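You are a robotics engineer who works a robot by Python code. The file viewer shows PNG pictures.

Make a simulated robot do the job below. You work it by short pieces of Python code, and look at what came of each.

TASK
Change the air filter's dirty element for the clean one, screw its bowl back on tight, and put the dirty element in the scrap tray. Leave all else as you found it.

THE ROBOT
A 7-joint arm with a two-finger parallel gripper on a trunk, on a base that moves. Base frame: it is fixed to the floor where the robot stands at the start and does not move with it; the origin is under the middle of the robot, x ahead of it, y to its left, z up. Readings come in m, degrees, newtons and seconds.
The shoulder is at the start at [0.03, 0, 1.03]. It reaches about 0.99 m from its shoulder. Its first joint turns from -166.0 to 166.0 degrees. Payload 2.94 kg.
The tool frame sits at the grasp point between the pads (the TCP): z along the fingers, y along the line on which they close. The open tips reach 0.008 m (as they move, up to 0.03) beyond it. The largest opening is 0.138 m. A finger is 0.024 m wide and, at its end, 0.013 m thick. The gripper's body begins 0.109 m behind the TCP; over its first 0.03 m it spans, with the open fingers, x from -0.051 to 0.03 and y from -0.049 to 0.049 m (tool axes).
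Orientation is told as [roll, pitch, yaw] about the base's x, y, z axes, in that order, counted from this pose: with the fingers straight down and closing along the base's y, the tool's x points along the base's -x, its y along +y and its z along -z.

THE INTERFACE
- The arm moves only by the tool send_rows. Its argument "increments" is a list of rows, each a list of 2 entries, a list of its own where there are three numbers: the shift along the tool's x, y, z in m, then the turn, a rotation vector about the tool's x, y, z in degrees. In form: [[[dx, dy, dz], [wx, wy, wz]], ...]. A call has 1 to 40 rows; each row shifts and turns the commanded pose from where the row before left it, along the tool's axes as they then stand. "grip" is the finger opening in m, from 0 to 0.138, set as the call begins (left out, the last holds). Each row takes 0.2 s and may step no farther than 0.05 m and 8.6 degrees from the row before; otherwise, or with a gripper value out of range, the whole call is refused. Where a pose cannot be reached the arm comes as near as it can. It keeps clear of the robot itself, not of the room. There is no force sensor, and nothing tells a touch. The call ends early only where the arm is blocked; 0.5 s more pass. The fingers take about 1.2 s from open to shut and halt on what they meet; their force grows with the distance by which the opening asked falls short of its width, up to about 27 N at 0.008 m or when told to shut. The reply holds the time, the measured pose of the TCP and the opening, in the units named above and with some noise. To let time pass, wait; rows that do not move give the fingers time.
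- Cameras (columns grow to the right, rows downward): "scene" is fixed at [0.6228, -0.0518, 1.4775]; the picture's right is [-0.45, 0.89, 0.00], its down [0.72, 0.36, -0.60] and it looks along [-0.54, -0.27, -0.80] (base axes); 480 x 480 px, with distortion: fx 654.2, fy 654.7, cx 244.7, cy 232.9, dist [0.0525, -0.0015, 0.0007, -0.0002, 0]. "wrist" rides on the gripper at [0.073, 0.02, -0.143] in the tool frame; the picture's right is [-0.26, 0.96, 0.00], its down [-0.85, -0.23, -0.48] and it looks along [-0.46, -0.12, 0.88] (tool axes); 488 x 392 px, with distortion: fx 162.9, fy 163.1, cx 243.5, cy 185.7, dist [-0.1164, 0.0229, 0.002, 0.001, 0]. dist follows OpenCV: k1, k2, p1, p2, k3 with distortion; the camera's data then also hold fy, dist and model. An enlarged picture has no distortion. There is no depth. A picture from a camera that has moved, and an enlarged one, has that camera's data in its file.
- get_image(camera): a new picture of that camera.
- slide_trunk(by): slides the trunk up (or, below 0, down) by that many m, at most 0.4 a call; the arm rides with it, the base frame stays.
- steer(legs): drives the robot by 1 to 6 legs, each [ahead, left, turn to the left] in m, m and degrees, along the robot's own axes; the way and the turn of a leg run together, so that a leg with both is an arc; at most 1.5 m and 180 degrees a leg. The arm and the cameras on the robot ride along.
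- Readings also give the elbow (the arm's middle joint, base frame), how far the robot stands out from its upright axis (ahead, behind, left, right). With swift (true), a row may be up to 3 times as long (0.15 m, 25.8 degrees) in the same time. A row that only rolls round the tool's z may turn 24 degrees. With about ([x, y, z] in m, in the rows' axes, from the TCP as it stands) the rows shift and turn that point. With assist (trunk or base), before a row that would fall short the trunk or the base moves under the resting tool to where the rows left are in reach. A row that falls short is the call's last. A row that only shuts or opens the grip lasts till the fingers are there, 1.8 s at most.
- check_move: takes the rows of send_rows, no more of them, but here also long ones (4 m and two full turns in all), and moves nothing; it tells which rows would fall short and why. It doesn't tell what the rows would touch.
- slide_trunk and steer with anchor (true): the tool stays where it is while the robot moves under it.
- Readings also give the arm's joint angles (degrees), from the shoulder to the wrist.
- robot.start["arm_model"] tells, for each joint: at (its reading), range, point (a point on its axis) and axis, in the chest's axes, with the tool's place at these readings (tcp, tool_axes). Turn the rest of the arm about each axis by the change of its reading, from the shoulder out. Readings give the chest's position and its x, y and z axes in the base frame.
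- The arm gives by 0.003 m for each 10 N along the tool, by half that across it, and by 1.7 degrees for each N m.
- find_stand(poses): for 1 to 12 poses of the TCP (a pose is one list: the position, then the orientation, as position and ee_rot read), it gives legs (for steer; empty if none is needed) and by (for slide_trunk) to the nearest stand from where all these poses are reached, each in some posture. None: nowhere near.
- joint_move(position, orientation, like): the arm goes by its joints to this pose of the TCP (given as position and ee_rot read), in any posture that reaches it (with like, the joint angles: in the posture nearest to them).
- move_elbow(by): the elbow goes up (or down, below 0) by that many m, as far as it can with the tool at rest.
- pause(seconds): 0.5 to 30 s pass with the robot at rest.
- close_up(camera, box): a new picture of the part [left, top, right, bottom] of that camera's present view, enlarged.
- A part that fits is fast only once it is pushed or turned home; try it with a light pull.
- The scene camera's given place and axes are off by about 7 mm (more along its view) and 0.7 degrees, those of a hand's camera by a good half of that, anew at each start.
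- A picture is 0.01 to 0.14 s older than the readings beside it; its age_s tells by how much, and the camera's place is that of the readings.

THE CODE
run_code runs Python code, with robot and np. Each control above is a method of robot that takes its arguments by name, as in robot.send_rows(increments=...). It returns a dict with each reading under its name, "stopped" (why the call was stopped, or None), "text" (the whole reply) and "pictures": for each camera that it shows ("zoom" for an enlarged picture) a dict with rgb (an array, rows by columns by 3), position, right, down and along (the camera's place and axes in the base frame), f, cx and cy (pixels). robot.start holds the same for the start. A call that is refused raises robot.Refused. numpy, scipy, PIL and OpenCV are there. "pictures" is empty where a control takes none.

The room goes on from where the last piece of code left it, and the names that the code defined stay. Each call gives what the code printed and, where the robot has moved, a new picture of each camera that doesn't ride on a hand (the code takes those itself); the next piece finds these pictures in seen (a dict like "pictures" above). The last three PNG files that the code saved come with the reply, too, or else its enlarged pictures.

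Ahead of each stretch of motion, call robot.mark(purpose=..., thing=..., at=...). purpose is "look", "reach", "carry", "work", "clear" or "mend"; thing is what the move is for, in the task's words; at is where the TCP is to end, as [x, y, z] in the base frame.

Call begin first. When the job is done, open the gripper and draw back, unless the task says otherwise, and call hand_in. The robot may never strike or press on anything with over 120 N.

Request:
begin()

```text
The code runs in /workdir/runs/start0.
t: 0.0
position: [0.1093, -0.3357, 1.0171]
ee_rot: [0.0, -0.1, 0.0]
width: 0.1381
joint angles: [61.1, -4.1, -14.9, 116.5, -1.1, 67.5, -75.5]
elbow: [0.0268, -0.0111, 1.391]
trunk travel left (down, up): [-0.25, 0.204]
robot x, y, heading: [0.0029, 0.0004, -0.1]
stands out: [0.283, 0.283, 0.283, 0.43]
chest position: [-0.0006, -0.0008, 1.0292]
chest axes: [[1.0, 0.0, 0.0], [0.0, 1.0, 0.0], [0.0, 0.0, 1.0]]
at 0 s; pictures: scene
```

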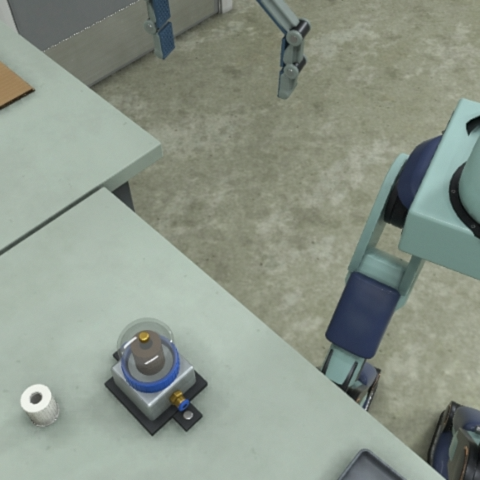

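```python
from PIL import Image
import json
print({k:v for k,v in robot.start.items() if k not in('pictures',)})
p=robot.start['pictures']
for c in p: print(c,{k:v for k,v in p[c].items() if k!='rgb'})
r=robot.close_up(camera='scene',box=[90,295,230,435])
print(r['pictures'].keys()); z=r['pictures']['zoom']; print({k:v for k,v in z.items() if k!='rgb'}, z['rgb'].shape)
Image.fromarray(z['rgb']).save('a.png')
r=robot.close_up(camera='scene',box=[0,365,80,445]); Image.fromarray(r['pictures']['zoom']['rgb']).save('b.png')
r=robot.get_image(camera='wrist'); w=r['pictures']['wrist']; Image.fromarray(w['rgb']).save('c.png'); print({k:v for k,v in w.items() if k!='rgb'})
```

```text
{'stopped': None, 'text': 't: 0.0\nposition: [0.1093, -0.3357, 1.0171]\nee_rot: [0.0, -0.1, 0.0]\nwidth: 0.1381\njoint angles: [61.1, -4.1, -14.9, 116.5, -1.1, 67.5, -75.5]\nelbow: [0.0268, -0.0111, 1.391]\ntrunk travel left (down, up): [-0.25, 0.204]\nrobot x, y, heading: [0.0029, 0.0004, -0.1]\nstands out: [0.283, 0.283, 0.283, 0.43]\nchest position: [-0.0006, -0.0008, 1.0292]\nchest axes: [[1.0, 0.0, 0.0], [0.0, 1.0, 0.0], [0.0, 0.0, 1.0]]', 't': 0.0, 'position': [0.1093, -0.3357, 1.0171], 'ee_rot': [0.0, -0.1, 0.0], 'width': 0.1381, 'joint angles': [61.1, -4.1, -14.9, 116.5, -1.1, 67.5, -75.5], 'elbow': [0.0268, -0.0111, 1.391], 'trunk travel left (down, up)': [-0.25, 0.204], 'robot x, y, heading': [0.0029, 0.0004, -0.1], 'stands out': [0.283, 0.283, 0.283, 0.43], 'chest position': [-0.0006, -0.0008, 1.0292], 'chest axes': [[1.0, 0.0, 0.0], [0.0, 1.0, 0.0], [0.0, 0.0, 1.0]], 'arm_model': {'at': [61.12, -4.08, -14.88, 116.48, -1.13, 67.47, -75.53], 'range': [[-164.0, 164.0], [-84.0, 118.0], [-147.0, 147.0], [2.0, 147.0], [-164.0, 164.0], [-115.0, 115.0], [-172.0, 172.0]], 'point': [[0.03, 0.0, -0.14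], [0.03, 0.0, 0.0], [0.0263, 0.0067, 0.1077], [0.0259, -0.0107, 0.3614], [0.0543, -0.1237, 0.3501], [0.1092, -0.3366, 0.2589], [0.1093, -0.3366, 0.1889]], 'axis': [[0.0, 0.0, -1.0], [0.8757, 0.4829, 0.0], [-0.0344, 0.0623, 0.9975], [0.97, 0.2425, 0.0183], [0.2308, -0.8944, -0.3832], [0.9683, 0.2498, 0.0001], [0.0001, 0.0001, -1.0]], 'slides': [False, False, False, False, False, False, False], 'tcp': [0.1093, -0.3365, -0.0131], 'tool_axes': [[-1.0, 0.0001, -0.0001], [0.0001, 1.0, 0.0001], [0.0001, 0.0001, -1.0]]}}
scene {'position': array([ 0.6228, -0.0518,  1.4775]), 'right': array([-0.4472,  0.8944,  0.    ]), 'down': array([ 0.7151,  0.3576, -0.6007]), 'along': array([-0.5373, -0.2687, -0.7995]), 'f': 654.2, 'cx': 244.7, 'cy': 232.9, 'fy': 654.7, 'dist': array([ 0.0525, -0.0015,  0.0007, -0.0002,  0.    ]), 'model': 'radial', 'age_s': 0.051}
wrist {'position': array([ 0.0368, -0.3161,  1.1607]), 'right': array([ 2.612e-01,  9.652e-01, -6.000e-04]), 'down': array([ 0.8487, -0.2293,  0.4765]), 'along': array([ 0.4599, -0.125 , -0.8792]), 'f': 162.9, 'cx': 243.5, 'cy': 185.7, 'fy': 163.1, 'dist': array([-0.1164,  0.0229,  0.002 ,  0.001 ,  0.    ]), 'model': 'radial', 'age_s': 0.043}
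dict_keys(['zoom'])
{'position': array([ 0.6228, -0.0518,  1.4775]), 'right': array([-0.4472,  0.8944,  0.    ]), 'down': array([ 0.7151,  0.3576, -0.6007]), 'along': array([-0.5373, -0.2687, -0.7995]), 'f': 2251.0, 'cx': 530.1, 'cy': -212.0, 'age_s': 0.051} (480, 480, 3)
{'position': array([ 0.0368, -0.3161,  1.1607]), 'right': array([ 2.612e-01,  9.652e-01, -6.000e-04]), 'down': array([ 0.8487, -0.2293,  0.4765]), 'along': array([ 0.4599, -0.125 , -0.8792]), 'f': 162.9, 'cx': 243.5, 'cy': 185.7, 'fy': 163.1, 'dist': array([-0.1164,  0.0229,  0.002 ,  0.001 ,  0.    ]), 'model': 'radial', 'age_s': 0.043}
at 0 s; pictures: a.png, b.png, c.png
```

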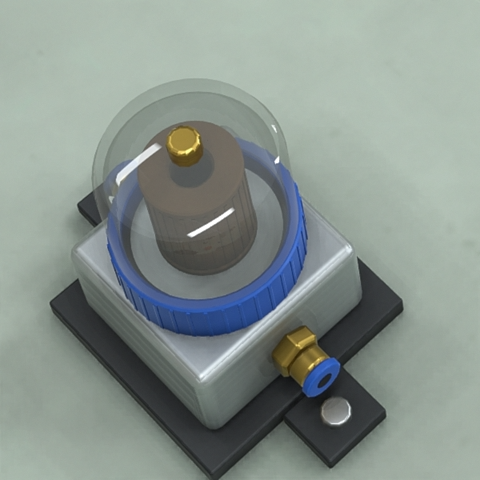

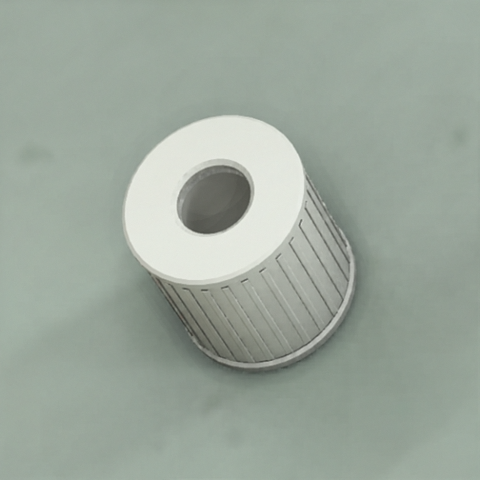

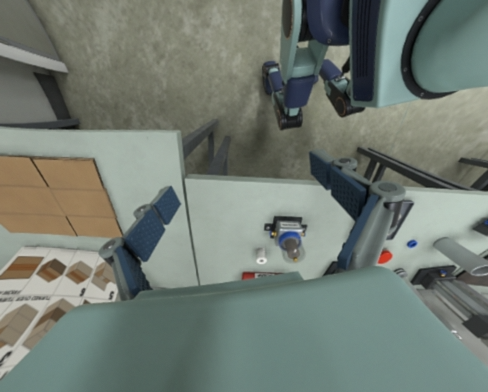

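```python
import cv2
from scipy.spatial.transform import Rotation as Rot
def save(z,name,scale=1):
    im=Image.fromarray(z['rgb'])
    if scale!=1: im=im.resize((int(im.width*scale),int(im.height*scale)),Image.LANCZOS)
    im.save(name)
def zoom(cam,box,name=None,scale=1):
    z=robot.close_up(camera=cam,box=box)['pictures']['zoom']
    if name: save(z,name,scale)
    return z
def ray(c,u,v):
    if 'dist' in c and c.get('dist') is not None:
        K=np.array([[c['f'],0,c['cx']],[0,c.get('fy',c['f']),c['cy']],[0,0,1]])
        x,y=cv2.undistortPointsIter(np.array([[[u,v]]],float),K,np.array(c['dist'],float),None,None,(3,100,1e-9))[0,0]
    else:
        x=(u-c['cx'])/c['f']; y=(v-c['cy'])/c.get('fy',c['f'])
    d=x*np.array(c['right'])+y*np.array(c['down'])+np.array(c['along'])
    return np.array(c['position']),d/np.linalg.norm(d)
def onz(c,u,v,z):
    o,d=ray(c,u,v); return o+d*(z-o[2])/d[2]
def proj(c,P):
    P=np.atleast_2d(P)-c['position']
    x=P@c['right']/(P@c['along']); y=P@c['down']/(P@c['along'])
    if 'dist' in c and c.get('dist') is not None:
        k1,k2,p1,p2,k3=c['dist']; r2=x*x+y*y; s=1+k1*r2+k2*r2*r2+k3*r2**3
        x,y=x*s+2*p1*x*y+p2*(r2+2*x*x), y*s+p1*(r2+2*y*y)+2*p2*x*y
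    return np.stack([x*c['f']+c['cx'],y*c.get('fy',c['f'])+c['cy']],1)
def tri(obs):
    A=np.zeros((3,3));b=np.zeros(3)
    rs=[ray(*o) for o in obs]
    for o,d in rs:
        M=np.eye(3)-np.outer(d,d);A+=M;b+=M@o
    P=np.linalg.solve(A,b)
    return P,[np.linalg.norm(np.cross(P-o,d)) for o,d in rs]
W0=w
S0=robot.start['pictures']['scene']
zw1=zoom('wrist',[235,195,325,285],'a.png',2)
zw2=zoom('wrist',[320,160,488,320],'b.png',2)
zs3=zoom('scene',[320,380,420,480],'c.png')
print(zw1['rgb'].shape,{k:v for k,v in zw1.items() if k!='rgb'})
```

```text
(392, 488, 3) {'position': array([ 0.0368, -0.3161,  1.1607]), 'right': array([ 2.612e-01,  9.652e-01, -6.000e-04]), 'down': array([ 0.8487, -0.2293,  0.4765]), 'along': array([ 0.4599, -0.125 , -0.8792]), 'f': 659.0, 'cx': 85.4, 'cy': -37.8, 'age_s': 0.043}
at 0 s; pictures: a.png, b.png, c.png
```

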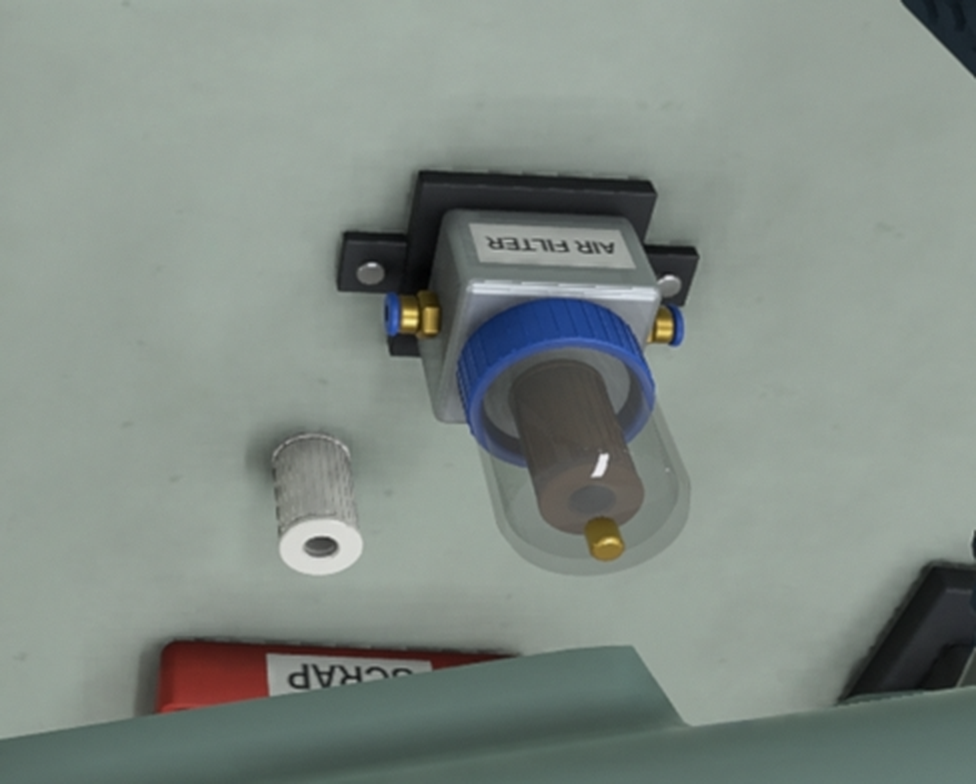

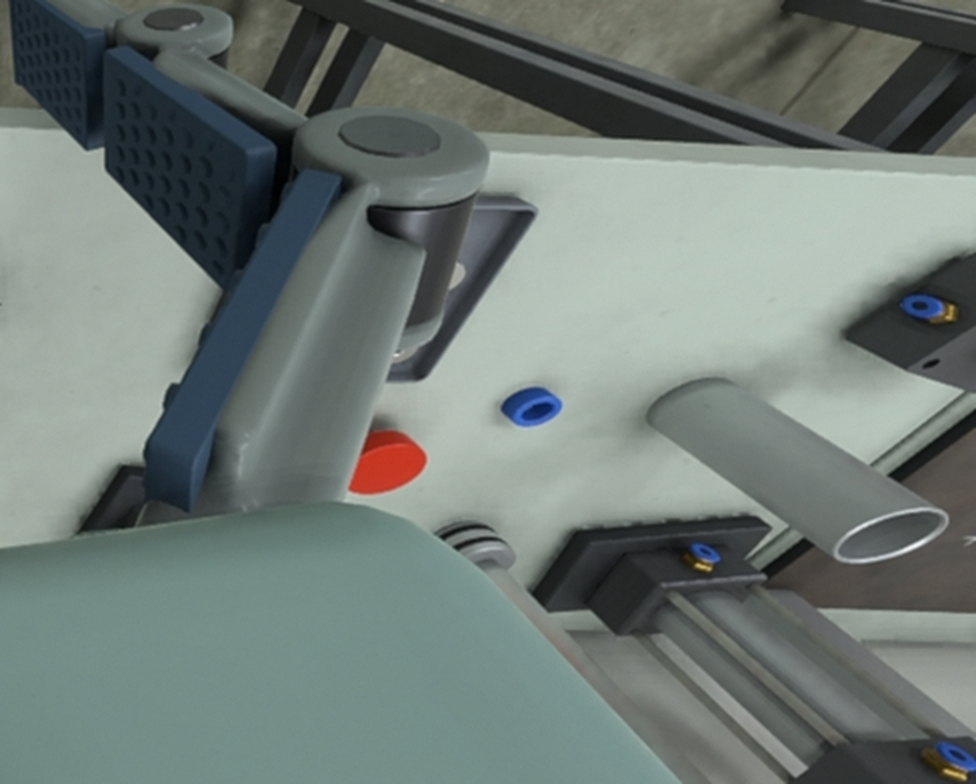

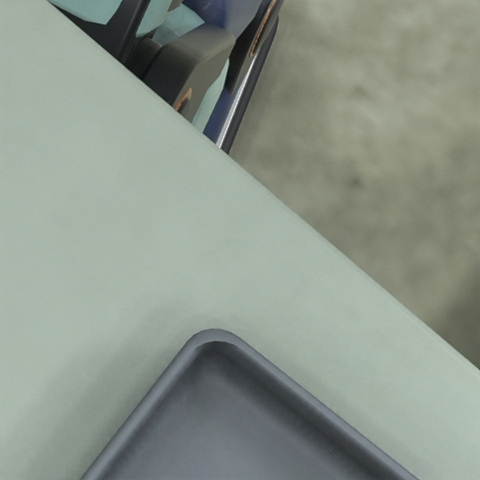

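```python
zs1=zoom('scene',[90,295,230,435],'a.png',2)
zs2=zoom('scene',[0,365,80,445])
def T(a,b): 
    P,e=tri([a,b]); return np.round(P,4),np.round(e,4)
print('brass top',T((zs1,184,139),(zw1,606/2,543/2)))
print('clean top',T((zs2,214,198),(zw1,321/2,546/2)))
print('bolt +y',T((zs1,336,410),(zw1,669/2,285/2)))
print('plate corner (-x,+y)',T((zs1,402,303),(zw1,654/2,182/2)))
print('plate corner (-x,-y)?',np.round(onz(zw1,420/2,171/2,0.76),4))
print('dirty top',T((zs1,191,167),(zw1,591/2,497/2)))
print('port +y',T((zs1,324,379),(zw1,682/2,327/2)))
```

```text
brass top (array([ 0.3963, -0.2792,  0.9092]), array([0.0043, 0.0043]))
clean top (array([ 0.4762, -0.3716,  0.8344]), array([0.006, 0.006]))
bolt +y (array([ 0.4133, -0.2281,  0.8024]), array([0.0037, 0.0037]))
plate corner (-x,+y) (array([ 0.3704, -0.2278,  0.7957]), array([0.0031, 0.0031]))
plate corner (-x,-y)? [ 0.3756 -0.3087  0.76  ]
dirty top (array([ 0.3968, -0.279 ,  0.8932]), array([0.0045, 0.0045]))
port +y (array([ 0.4127, -0.2306,  0.823 ]), array([0.0033, 0.0033]))
at 0 s; pictures: a.png
```

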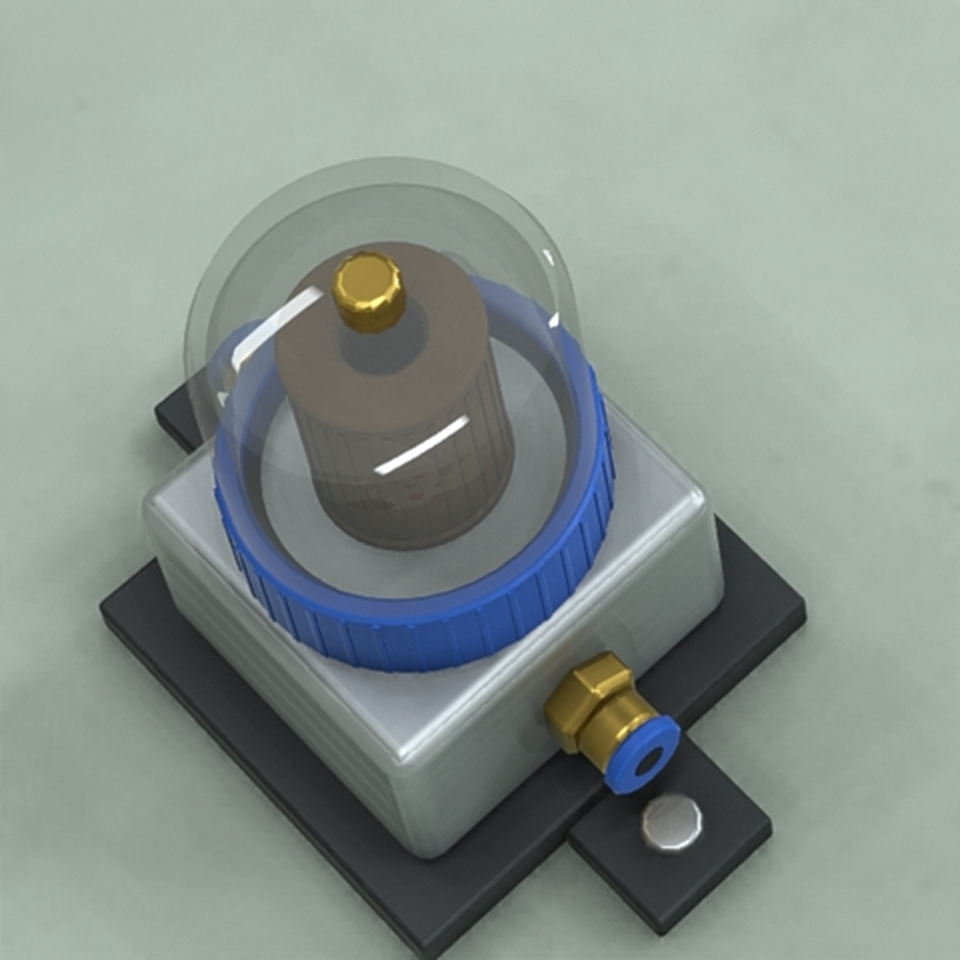

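```python
zt=0.788
for n,(u,v) in {'tray nl':(165,650),'tray r':(520,660),'dark':(930,570),'cleanbase':(312,460)}.items(): print(n,np.round(onz(zw1,u/2,v/2,zt+0.01),3))
for uv in [(104,188),(270,330),(440,478),(0,254)]: print('edge',np.round(onz(S0,*uv,zt),3))
for uv in [(186,178),(310,183),(480,192)]: print('edge w',np.round(onz(W0,*uv,zt),3))
print('grey tray',np.round(onz(S0,365,450,zt+0.01),3))
R0=np.diag([-1.,1,-1])
def RR(rpy): return Rot.from_euler('xyz',rpy,degrees=True).as_matrix()@R0
def rows_between(p0,Ra,p1,Rb,n=None,yawturn=None,ds=0.04,da=8.0,ease=True):
    # straight line; rotation either shortest or a given yaw turn about base z
    p0=np.array(p0,float);p1=np.array(p1,float)
    if yawturn is None:
        rv=Rot.from_matrix(Rb@Ra.T).as_rotvec(); f=lambda s: Rot.from_rotvec(rv*s).as_matrix()@Ra; ang=np.degrees(np.linalg.norm(rv))
    else:
        Rz=lambda a: Rot.from_euler('z',a,degrees=True).as_matrix()
        res=Rot.from_matrix(Rb@(Rz(yawturn)@Ra).T).as_rotvec()
        f=lambda s: Rot.from_rotvec(res*s).as_matrix()@Rz(yawturn*s)@Ra; ang=abs(yawturn)+np.degrees(np.linalg.norm(res))
    if n is None: n=int(max(1,np.ceil(np.linalg.norm(p1-p0)/ds),np.ceil(ang/da)))
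    return [(p0+(p1-p0)*s,f(s)) for s in np.arange(1,n+1)/n]
def to_rows(p,Rm,poses):
    rows=[]
    for q,Q in poses:
        rows.append([list(map(float,Rm.T@(q-p))),list(map(float,np.degrees(Rot.from_matrix(Rm.T@Q).as_rotvec())))])
        p,Rm=q,Q
    return rows
p0=np.array(robot.start['position']);Ra=RR(robot.start['ee_rot'])
ps=rows_between(p0,Ra,[0.397,-0.279,0.98],RR([0,0,-180]),yawturn=-180)
print(len(ps)); print(robot.check_move(increments=to_rows(p0,Ra,ps))['text'])
```

```text
tray nl [ 0.581 -0.466  0.798]
tray r [ 0.63  -0.314  0.798]
dark [ 0.613 -0.137  0.798]
cleanbase [ 0.477 -0.377  0.798]
edge [ 0.177 -0.493  0.788]
edge [ 0.275 -0.192  0.788]
edge [0.35  0.034 0.788]
edge [ 0.329 -0.548  0.788]
edge w [ 0.171 -0.506  0.788]
edge w [ 0.269 -0.198  0.788]
edge w [0.441 0.331 0.788]
grey tray [ 0.361 -0.044  0.798]
23
every row is in reach
at 0 s; pictures: scene
```

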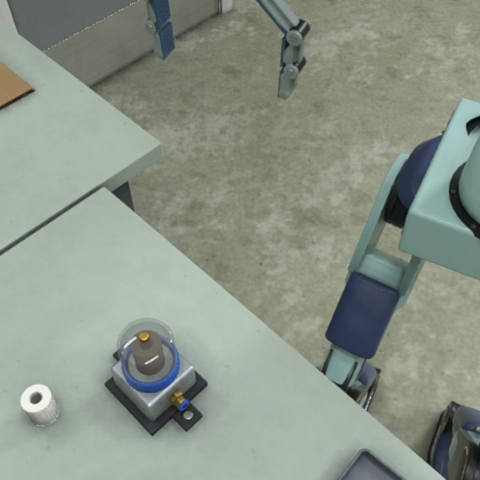

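```python
cmd={'p':p0.copy(),'R':RR([0,0,0]),'yaw':0.}
cmd['R']=Ra.copy()
log=[]
def run(poses,grip=None,**kw):
    rows=to_rows(cmd['p'],cmd['R'],poses)
    a=dict(increments=rows,**kw)
    if grip is not None: a['grip']=grip
    r=robot.send_rows(**a)
    cmd['p'],cmd['R']=poses[-1][0].copy(),poses[-1][1].copy()
    log.append(r)
    print('t',r['t'],'pos',r['position'],'rot',r['ee_rot'],'w',r['width'],'j',r['joint angles'],'stop',r['stopped'],'| err mm',np.round((np.array(r['position'])-cmd['p'])*1000,1))
    return r
def path(wps,ds=0.04,da=8.0):
    p,Rm,y=cmd['p'],cmd['R'],cmd['yaw']; out=[]
    for wp in wps:
        q,yaw=wp[0],wp[1]; n=wp[2] if len(wp)>2 else None
        Q=RR([0,0,yaw])
        out+=rows_between(p,Rm,q,Q,n=n,yawturn=yaw-y,ds=ds,da=da)
        p,Rm,y=np.array(q,float),Q,yaw
    return out,y
def go(wps,grip=None,ds=0.04,da=8.0,**kw):
    ps,y=path(wps,ds,da); r=run(ps,grip,**kw); cmd['yaw']=y; return r
def wrist(name=None,scale=2):
    r=robot.get_image(camera='wrist'); w=r['pictures']['wrist']
    if name: save(w,name,scale)
    return w
def zoomP(cam,c,P,half,name=None,scale=1):
    u,v=proj(c,P)[0]; H,Wd=c['rgb'].shape[:2]; hx=half*Wd/H
    l=min(max(0,u-hx),Wd-2*hx); t=min(max(0,v-half),H-2*half)
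    return zoom(cam,[float(l),float(t),float(l+2*hx),float(t+2*half)],name,scale)
robot.mark(purpose='reach',thing="air filter's bowl",at=[0.397,-0.279,0.88])
r1=go([([0.30,-0.30,1.0],-65)],grip=0.10)
print(r1['text'], r1['pictures'].keys())
W1=wrist('a.png')
Z1=zoomP('wrist',W1,[0.397,-0.279,0.85],50,'b.png',2)
Z1c=zoomP('wrist',W1,[0.476,-0.372,0.82],33,'c.png',2)
```

```text
t 2.3 pos [0.2994, -0.2993, 0.9989] rot [-0.3, 0.0, -65.3] w 0.0998 j [46.0, 5.8, -1.9, 108.7, -0.1, 65.5, 17.4] stop None | err mm [-0.6  0.7 -1.1]
t: 2.3
position: [0.2994, -0.2993, 0.9989]
ee_rot: [-0.3, 0.0, -65.3]
width: 0.0998
joint angles: [46.0, 5.8, -1.9, 108.7, -0.1, 65.5, 17.4]
elbow: [0.0775, -0.0531, 1.3841]
joints allow a turn about the tool's z of: [150.0, -190.0]
trunk travel left (down, up): [-0.25, 0.204]
robot x, y, heading: [0.0029, 0.0004, -0.1]
stands out: [0.369, 0.283, 0.283, 0.352]
chest position: [-0.0008, -0.0007, 1.0292]
chest axes: [[1.0, 0.0, 0.0002], [0.0, 1.0, -0.0001], [-0.0002, 0.0001, 1.0]] dict_keys([])
at 2 s; pictures: scene, a.png, b.png, c.png
```

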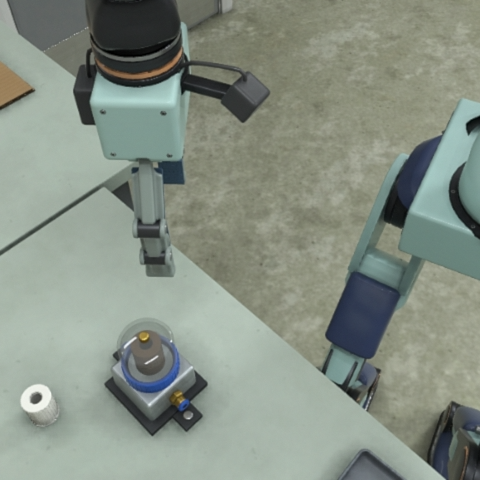

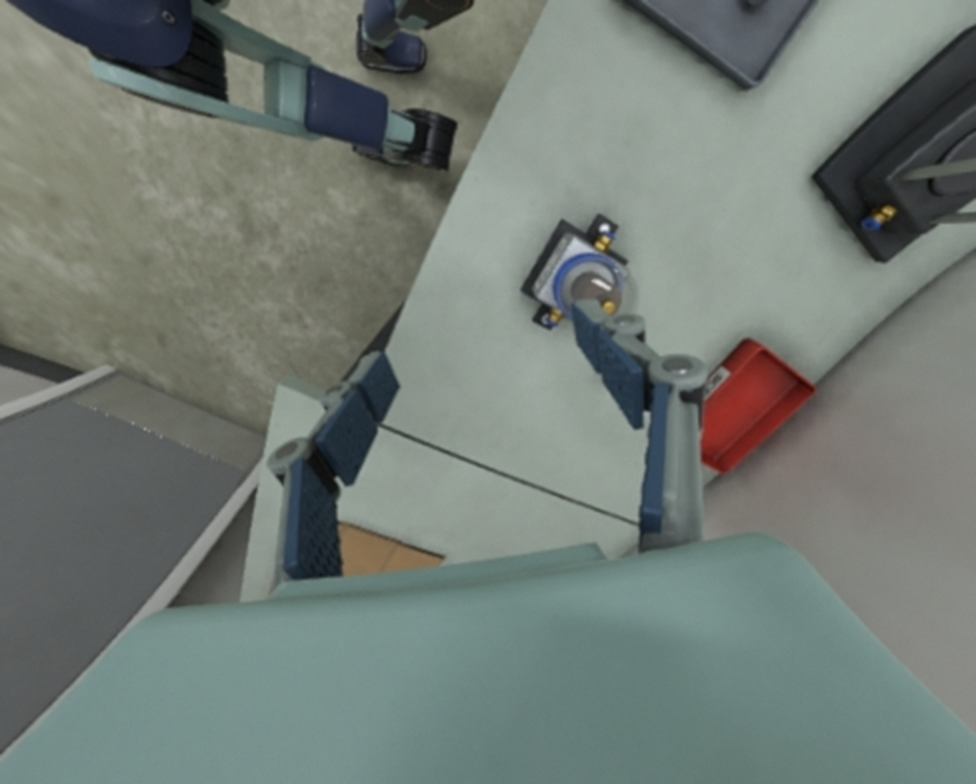

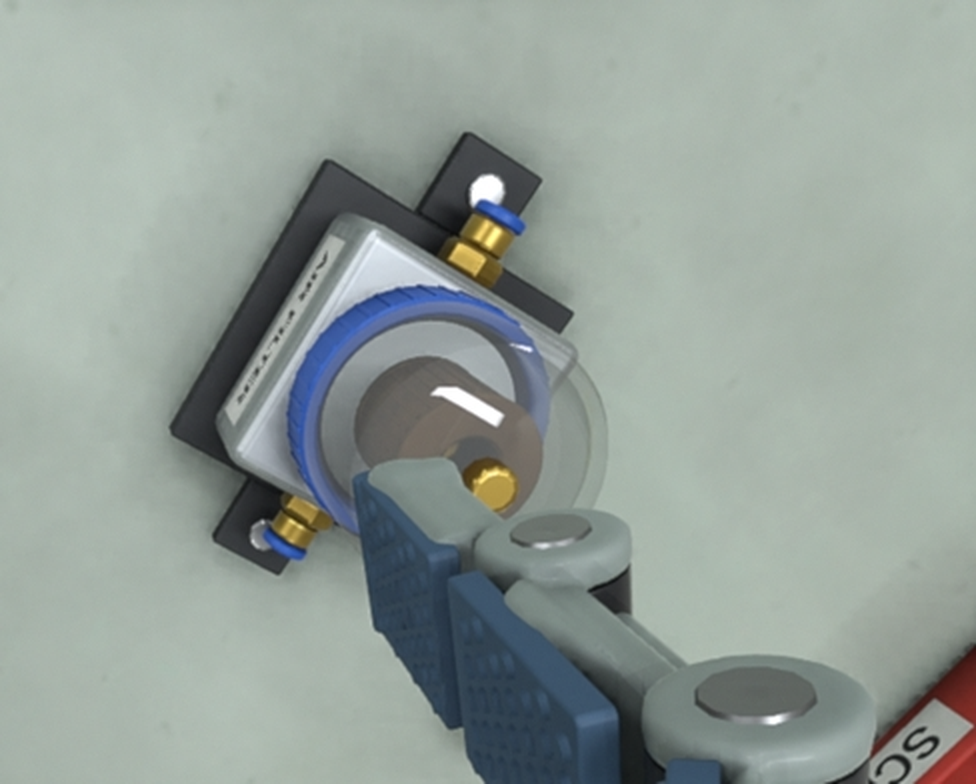

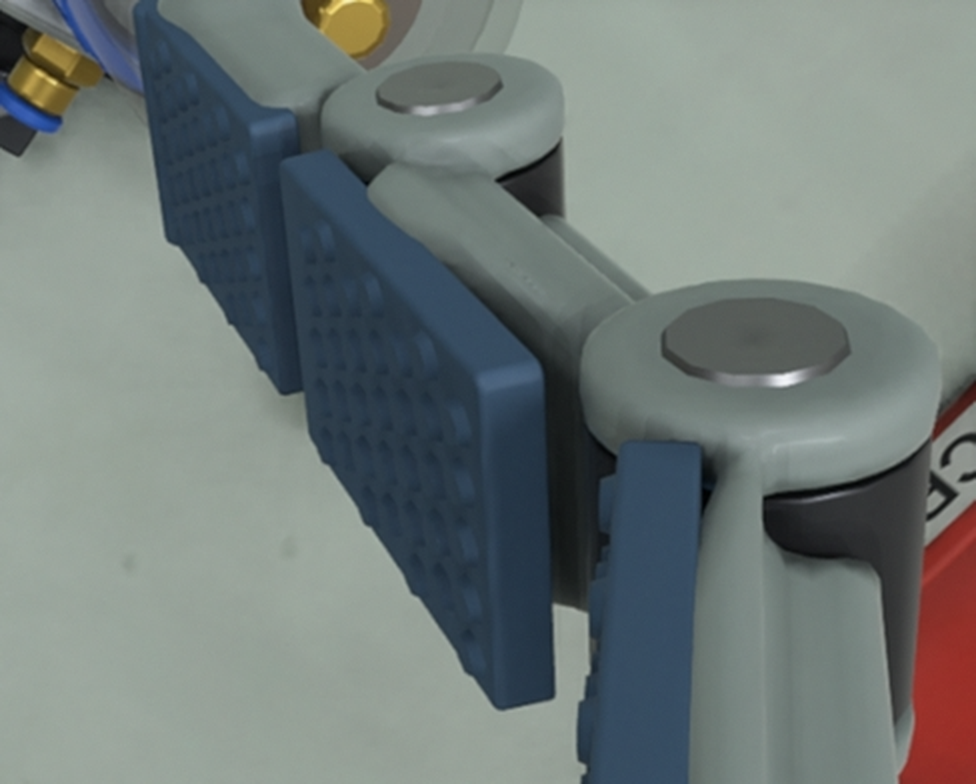

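```python
Z1t=zoom('wrist',[330,155,430,245],'a.png',1.5)
Z1f=zoom('wrist',[130,135,360,320],'b.png',2)
S1g=zoom('scene',[70,130,230,290],'c.png',2)
print(W1['position'],W1['right'],W1['down'],W1['along'])
```

```text
[ 0.2871 -0.2243  1.1403] [ 0.986   0.1665 -0.004 ] [ 0.1482 -0.866   0.4777] [ 0.076  -0.4717 -0.8786]
at 2 s; pictures: a.png, b.png, c.png
```

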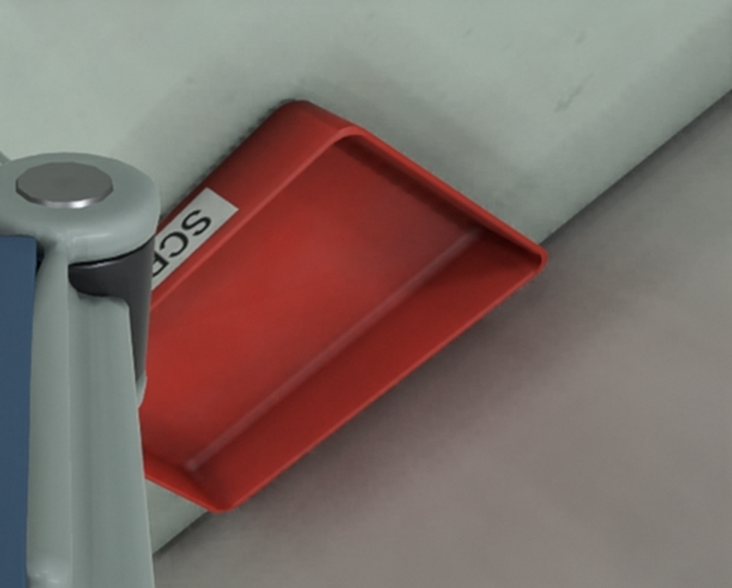

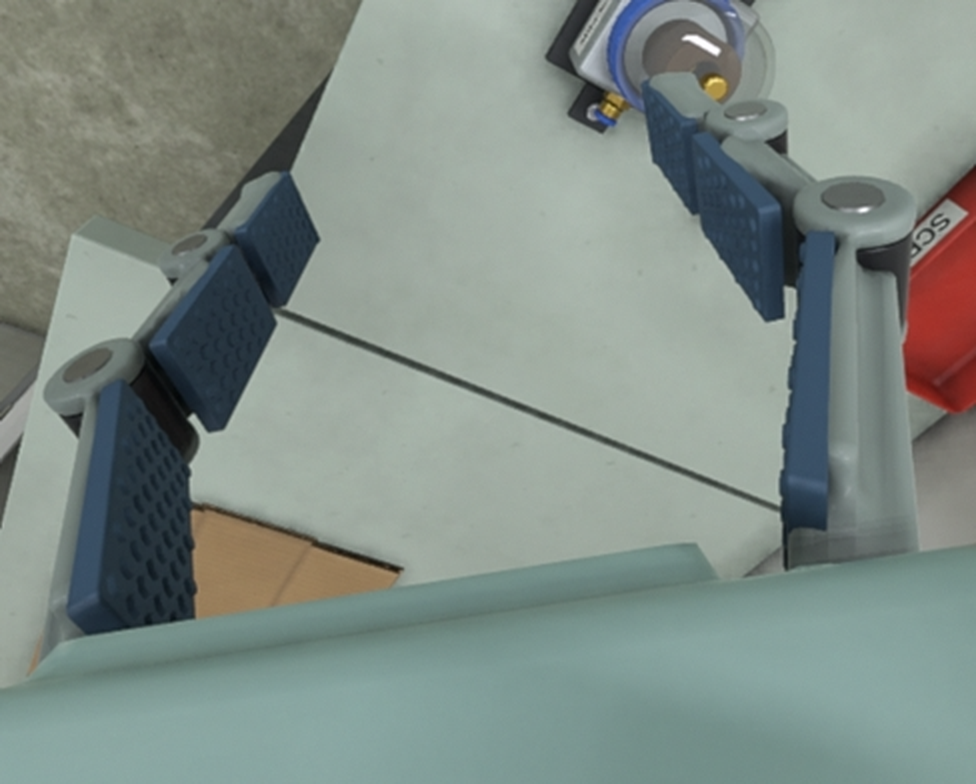

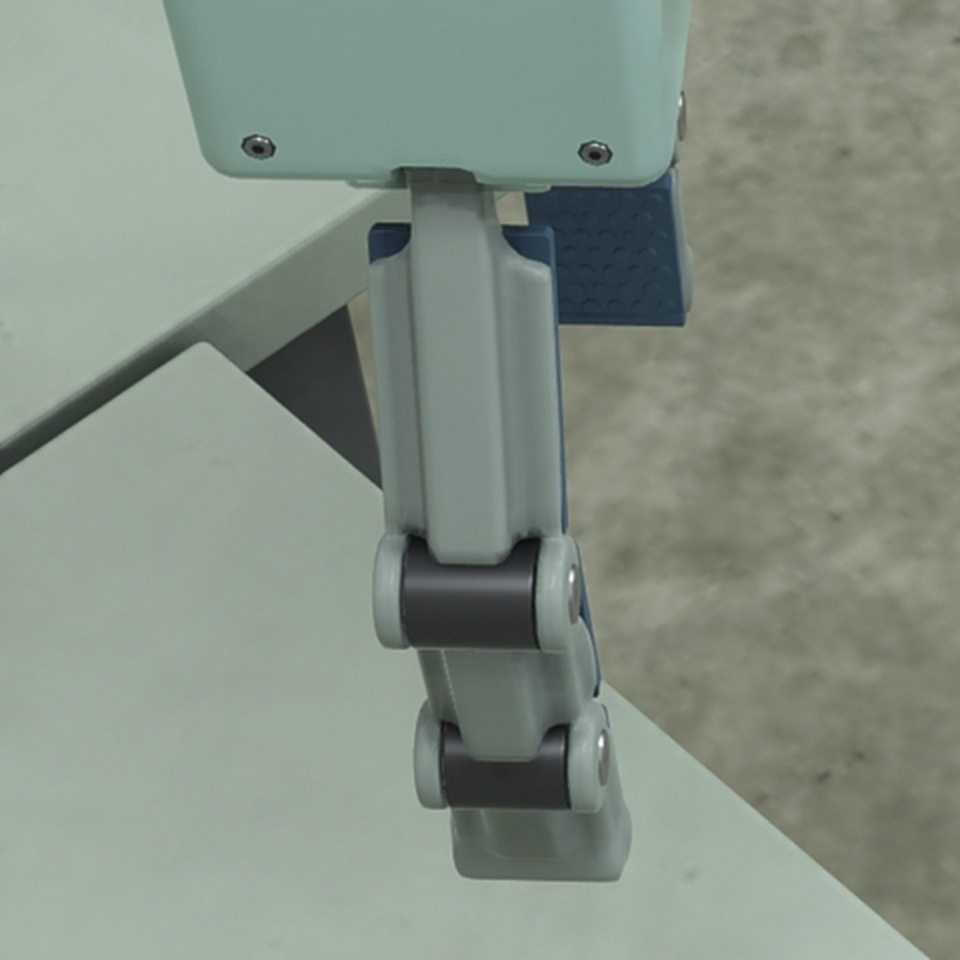

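```python
r2=go([([0.375,-0.284,0.985],-135)],grip=0.09)
W2=wrist('a.png')
Z2=zoomP('wrist',W2,[0.397,-0.279,0.85],55,'b.png',2)
Z2c=zoomP('wrist',W2,[0.476,-0.372,0.82],33,'c.png',2)
```

```text
t 4.6 pos [0.3757, -0.286, 0.9831] rot [-0.2, 0.1, -135.3] w 0.0899 j [34.5, 13.6, -6.1, 101.4, 1.7, 65.3, 94.2] stop None | err mm [ 0.7 -2.  -1.9]
at 5 s; pictures: scene, a.png, b.png, c.png
```

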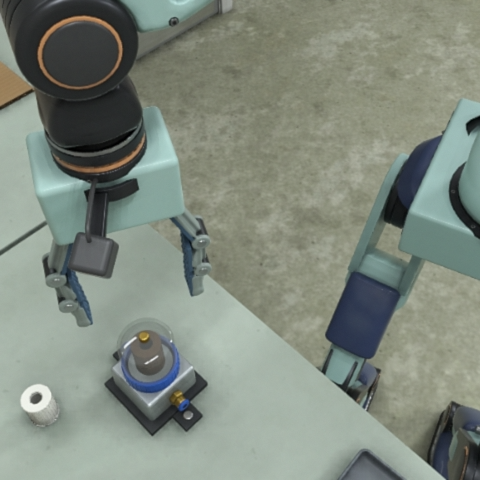

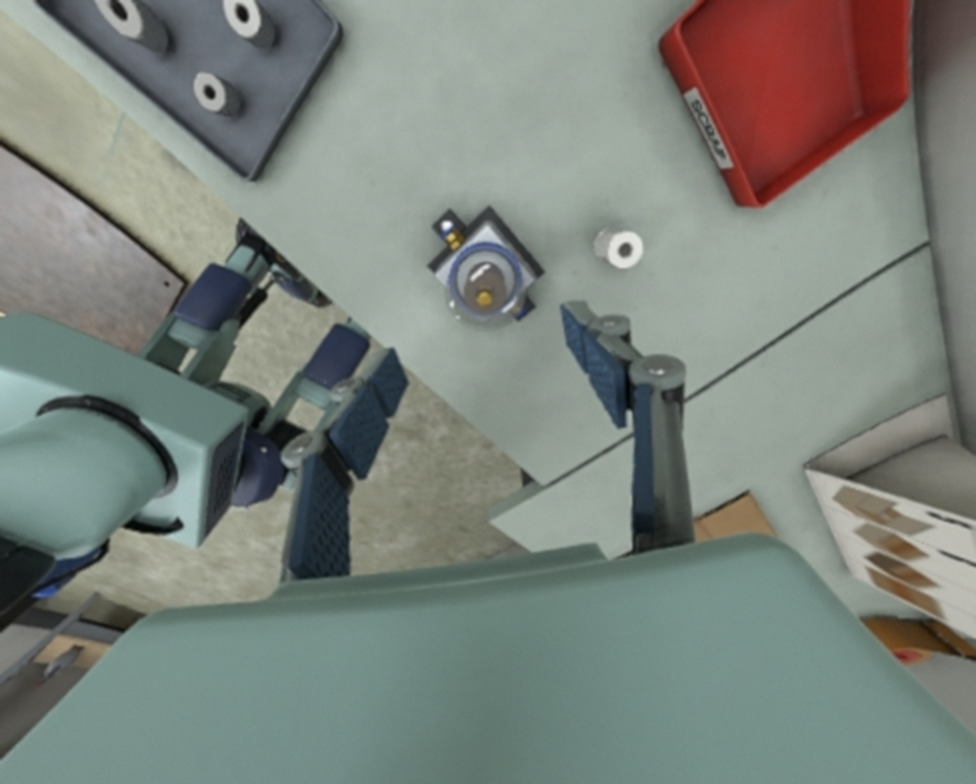

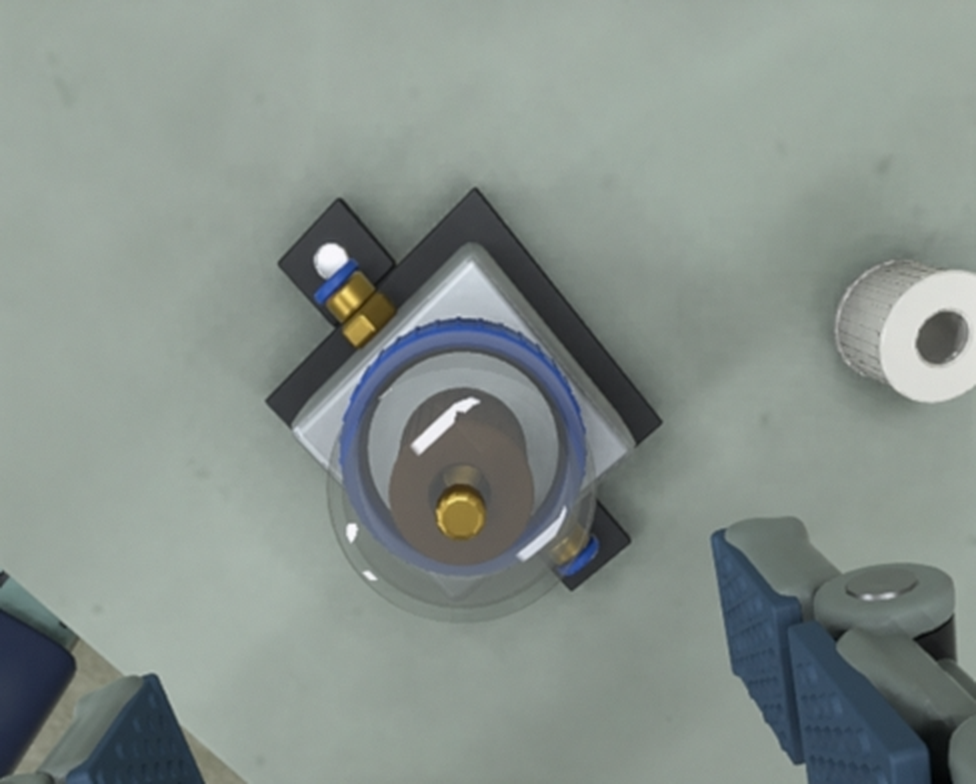

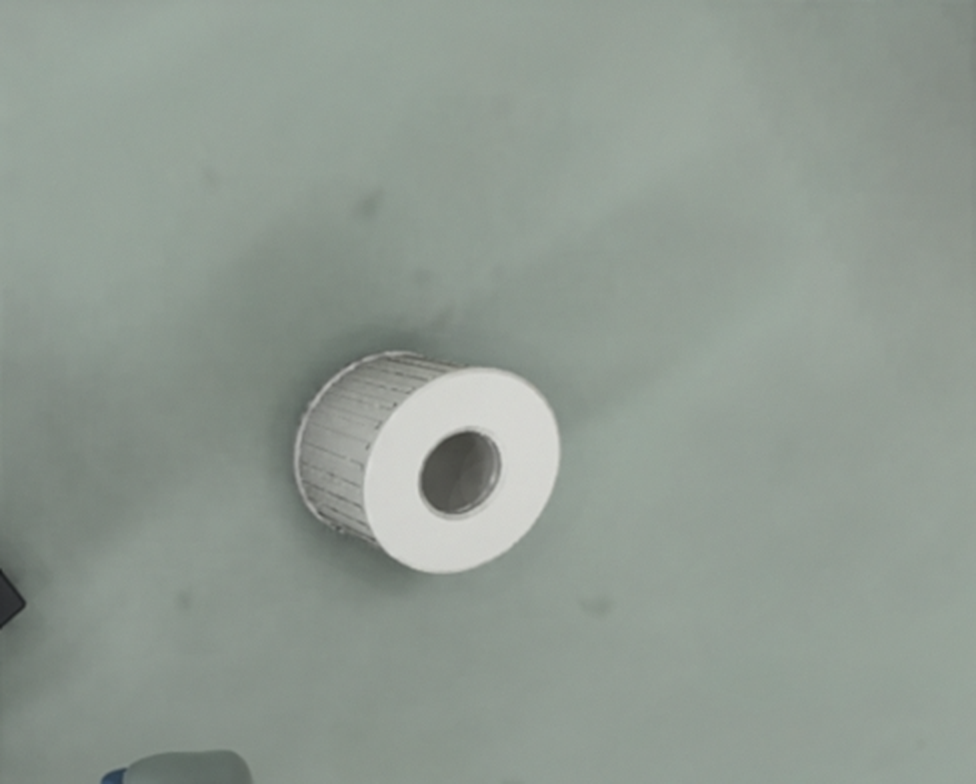

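```python
Z2g=zoom('wrist',[30,0,150,96],'a.png',2)
Z2t=zoom('wrist',[315,0,470,125],'b.png',2)
S2g=zoom('scene',[30,200,230,400],'c.png',2)
Z2f=zoom('wrist',[160,135,320,250])
```

```text
at 5 s; pictures: a.png, b.png, c.png
```

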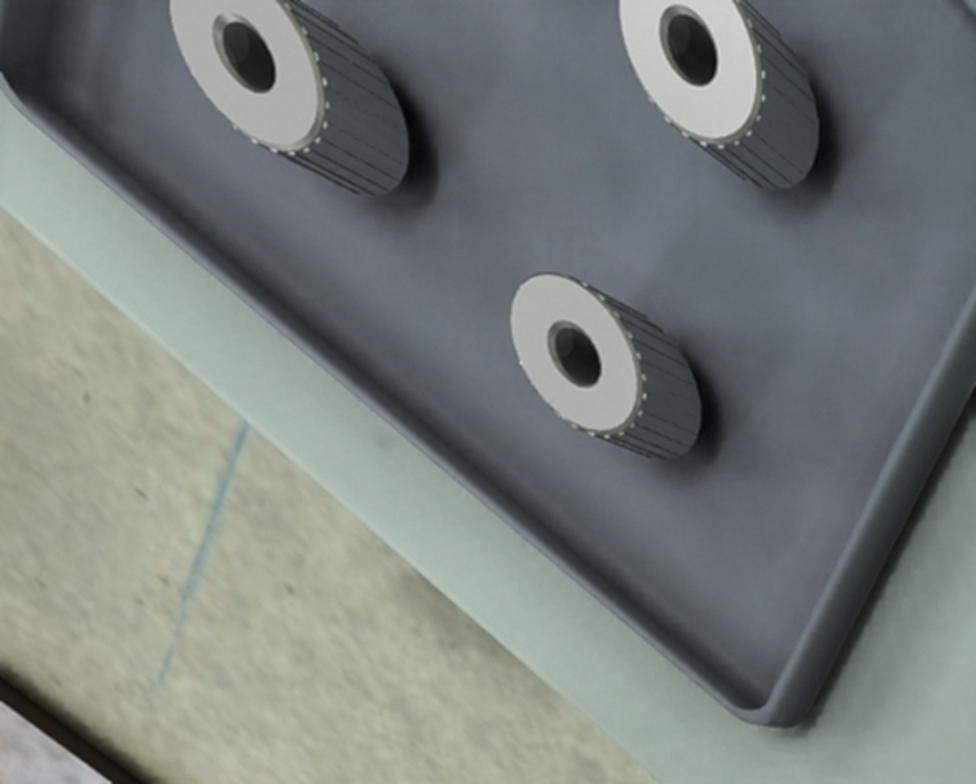

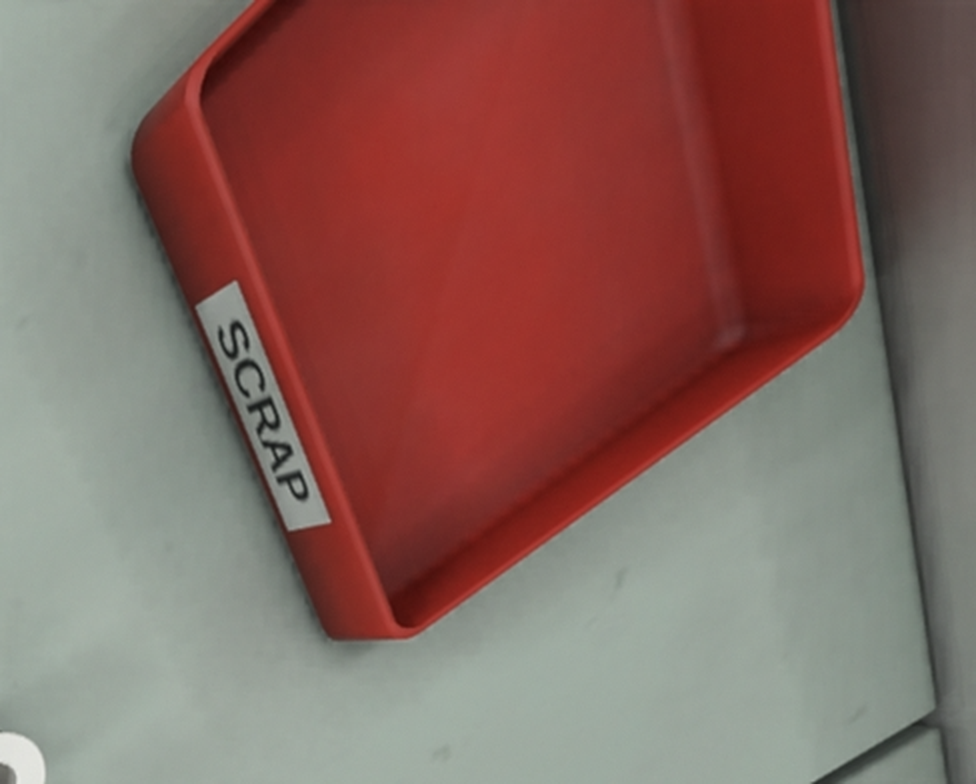

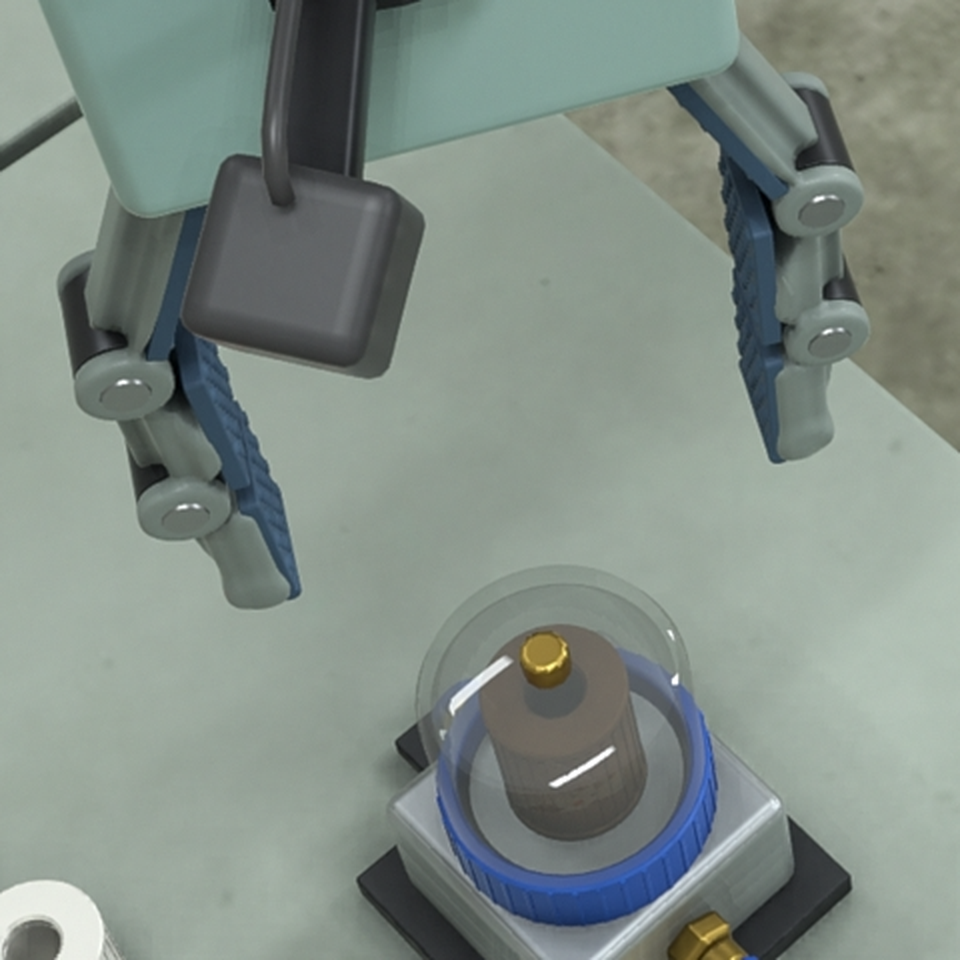

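```python
r3=go([([0.397,-0.279,0.96],-195)],grip=0.085)
print(r3['text'])
W3=wrist('a.png')
Z3=zoomP('wrist',W3,[0.397,-0.279,0.85],55,'b.png',2)
Z3c=zoomP('wrist',W3,[0.476,-0.372,0.82],33,'c.png',2)
Z3f=zoom('wrist',[160,135,320,250])
```

```text
t 6.6 pos [0.3956, -0.2811, 0.9597] rot [0.0, 0.0, 164.6] w 0.085 j [27.8, 16.8, -11.5, 101.3, 3.7, 62.3, 154.7] stop None | err mm [-1.4 -2.1 -0.3]
t: 6.6
position: [0.3956, -0.2811, 0.9597]
ee_rot: [0.0, 0.0, 164.6]
width: 0.085
joint angles: [27.8, 16.8, -11.5, 101.3, 3.7, 62.3, 154.7]
elbow: [0.1474, -0.0679, 1.3649]
joints allow a turn about the tool's z of: [20.0, -360.0]
trunk travel left (down, up): [-0.25, 0.204]
robot x, y, heading: [0.0029, 0.0004, -0.1]
stands out: [0.485, 0.283, 0.283, 0.345]
chest position: [-0.0002, -0.0002, 1.0282]
chest axes: [[1.0, 0.0, 0.0], [0.0, 1.0, 0.0001], [0.0, -0.0001, 1.0]]
at 7 s; pictures: scene, a.png, b.png, c.png
```

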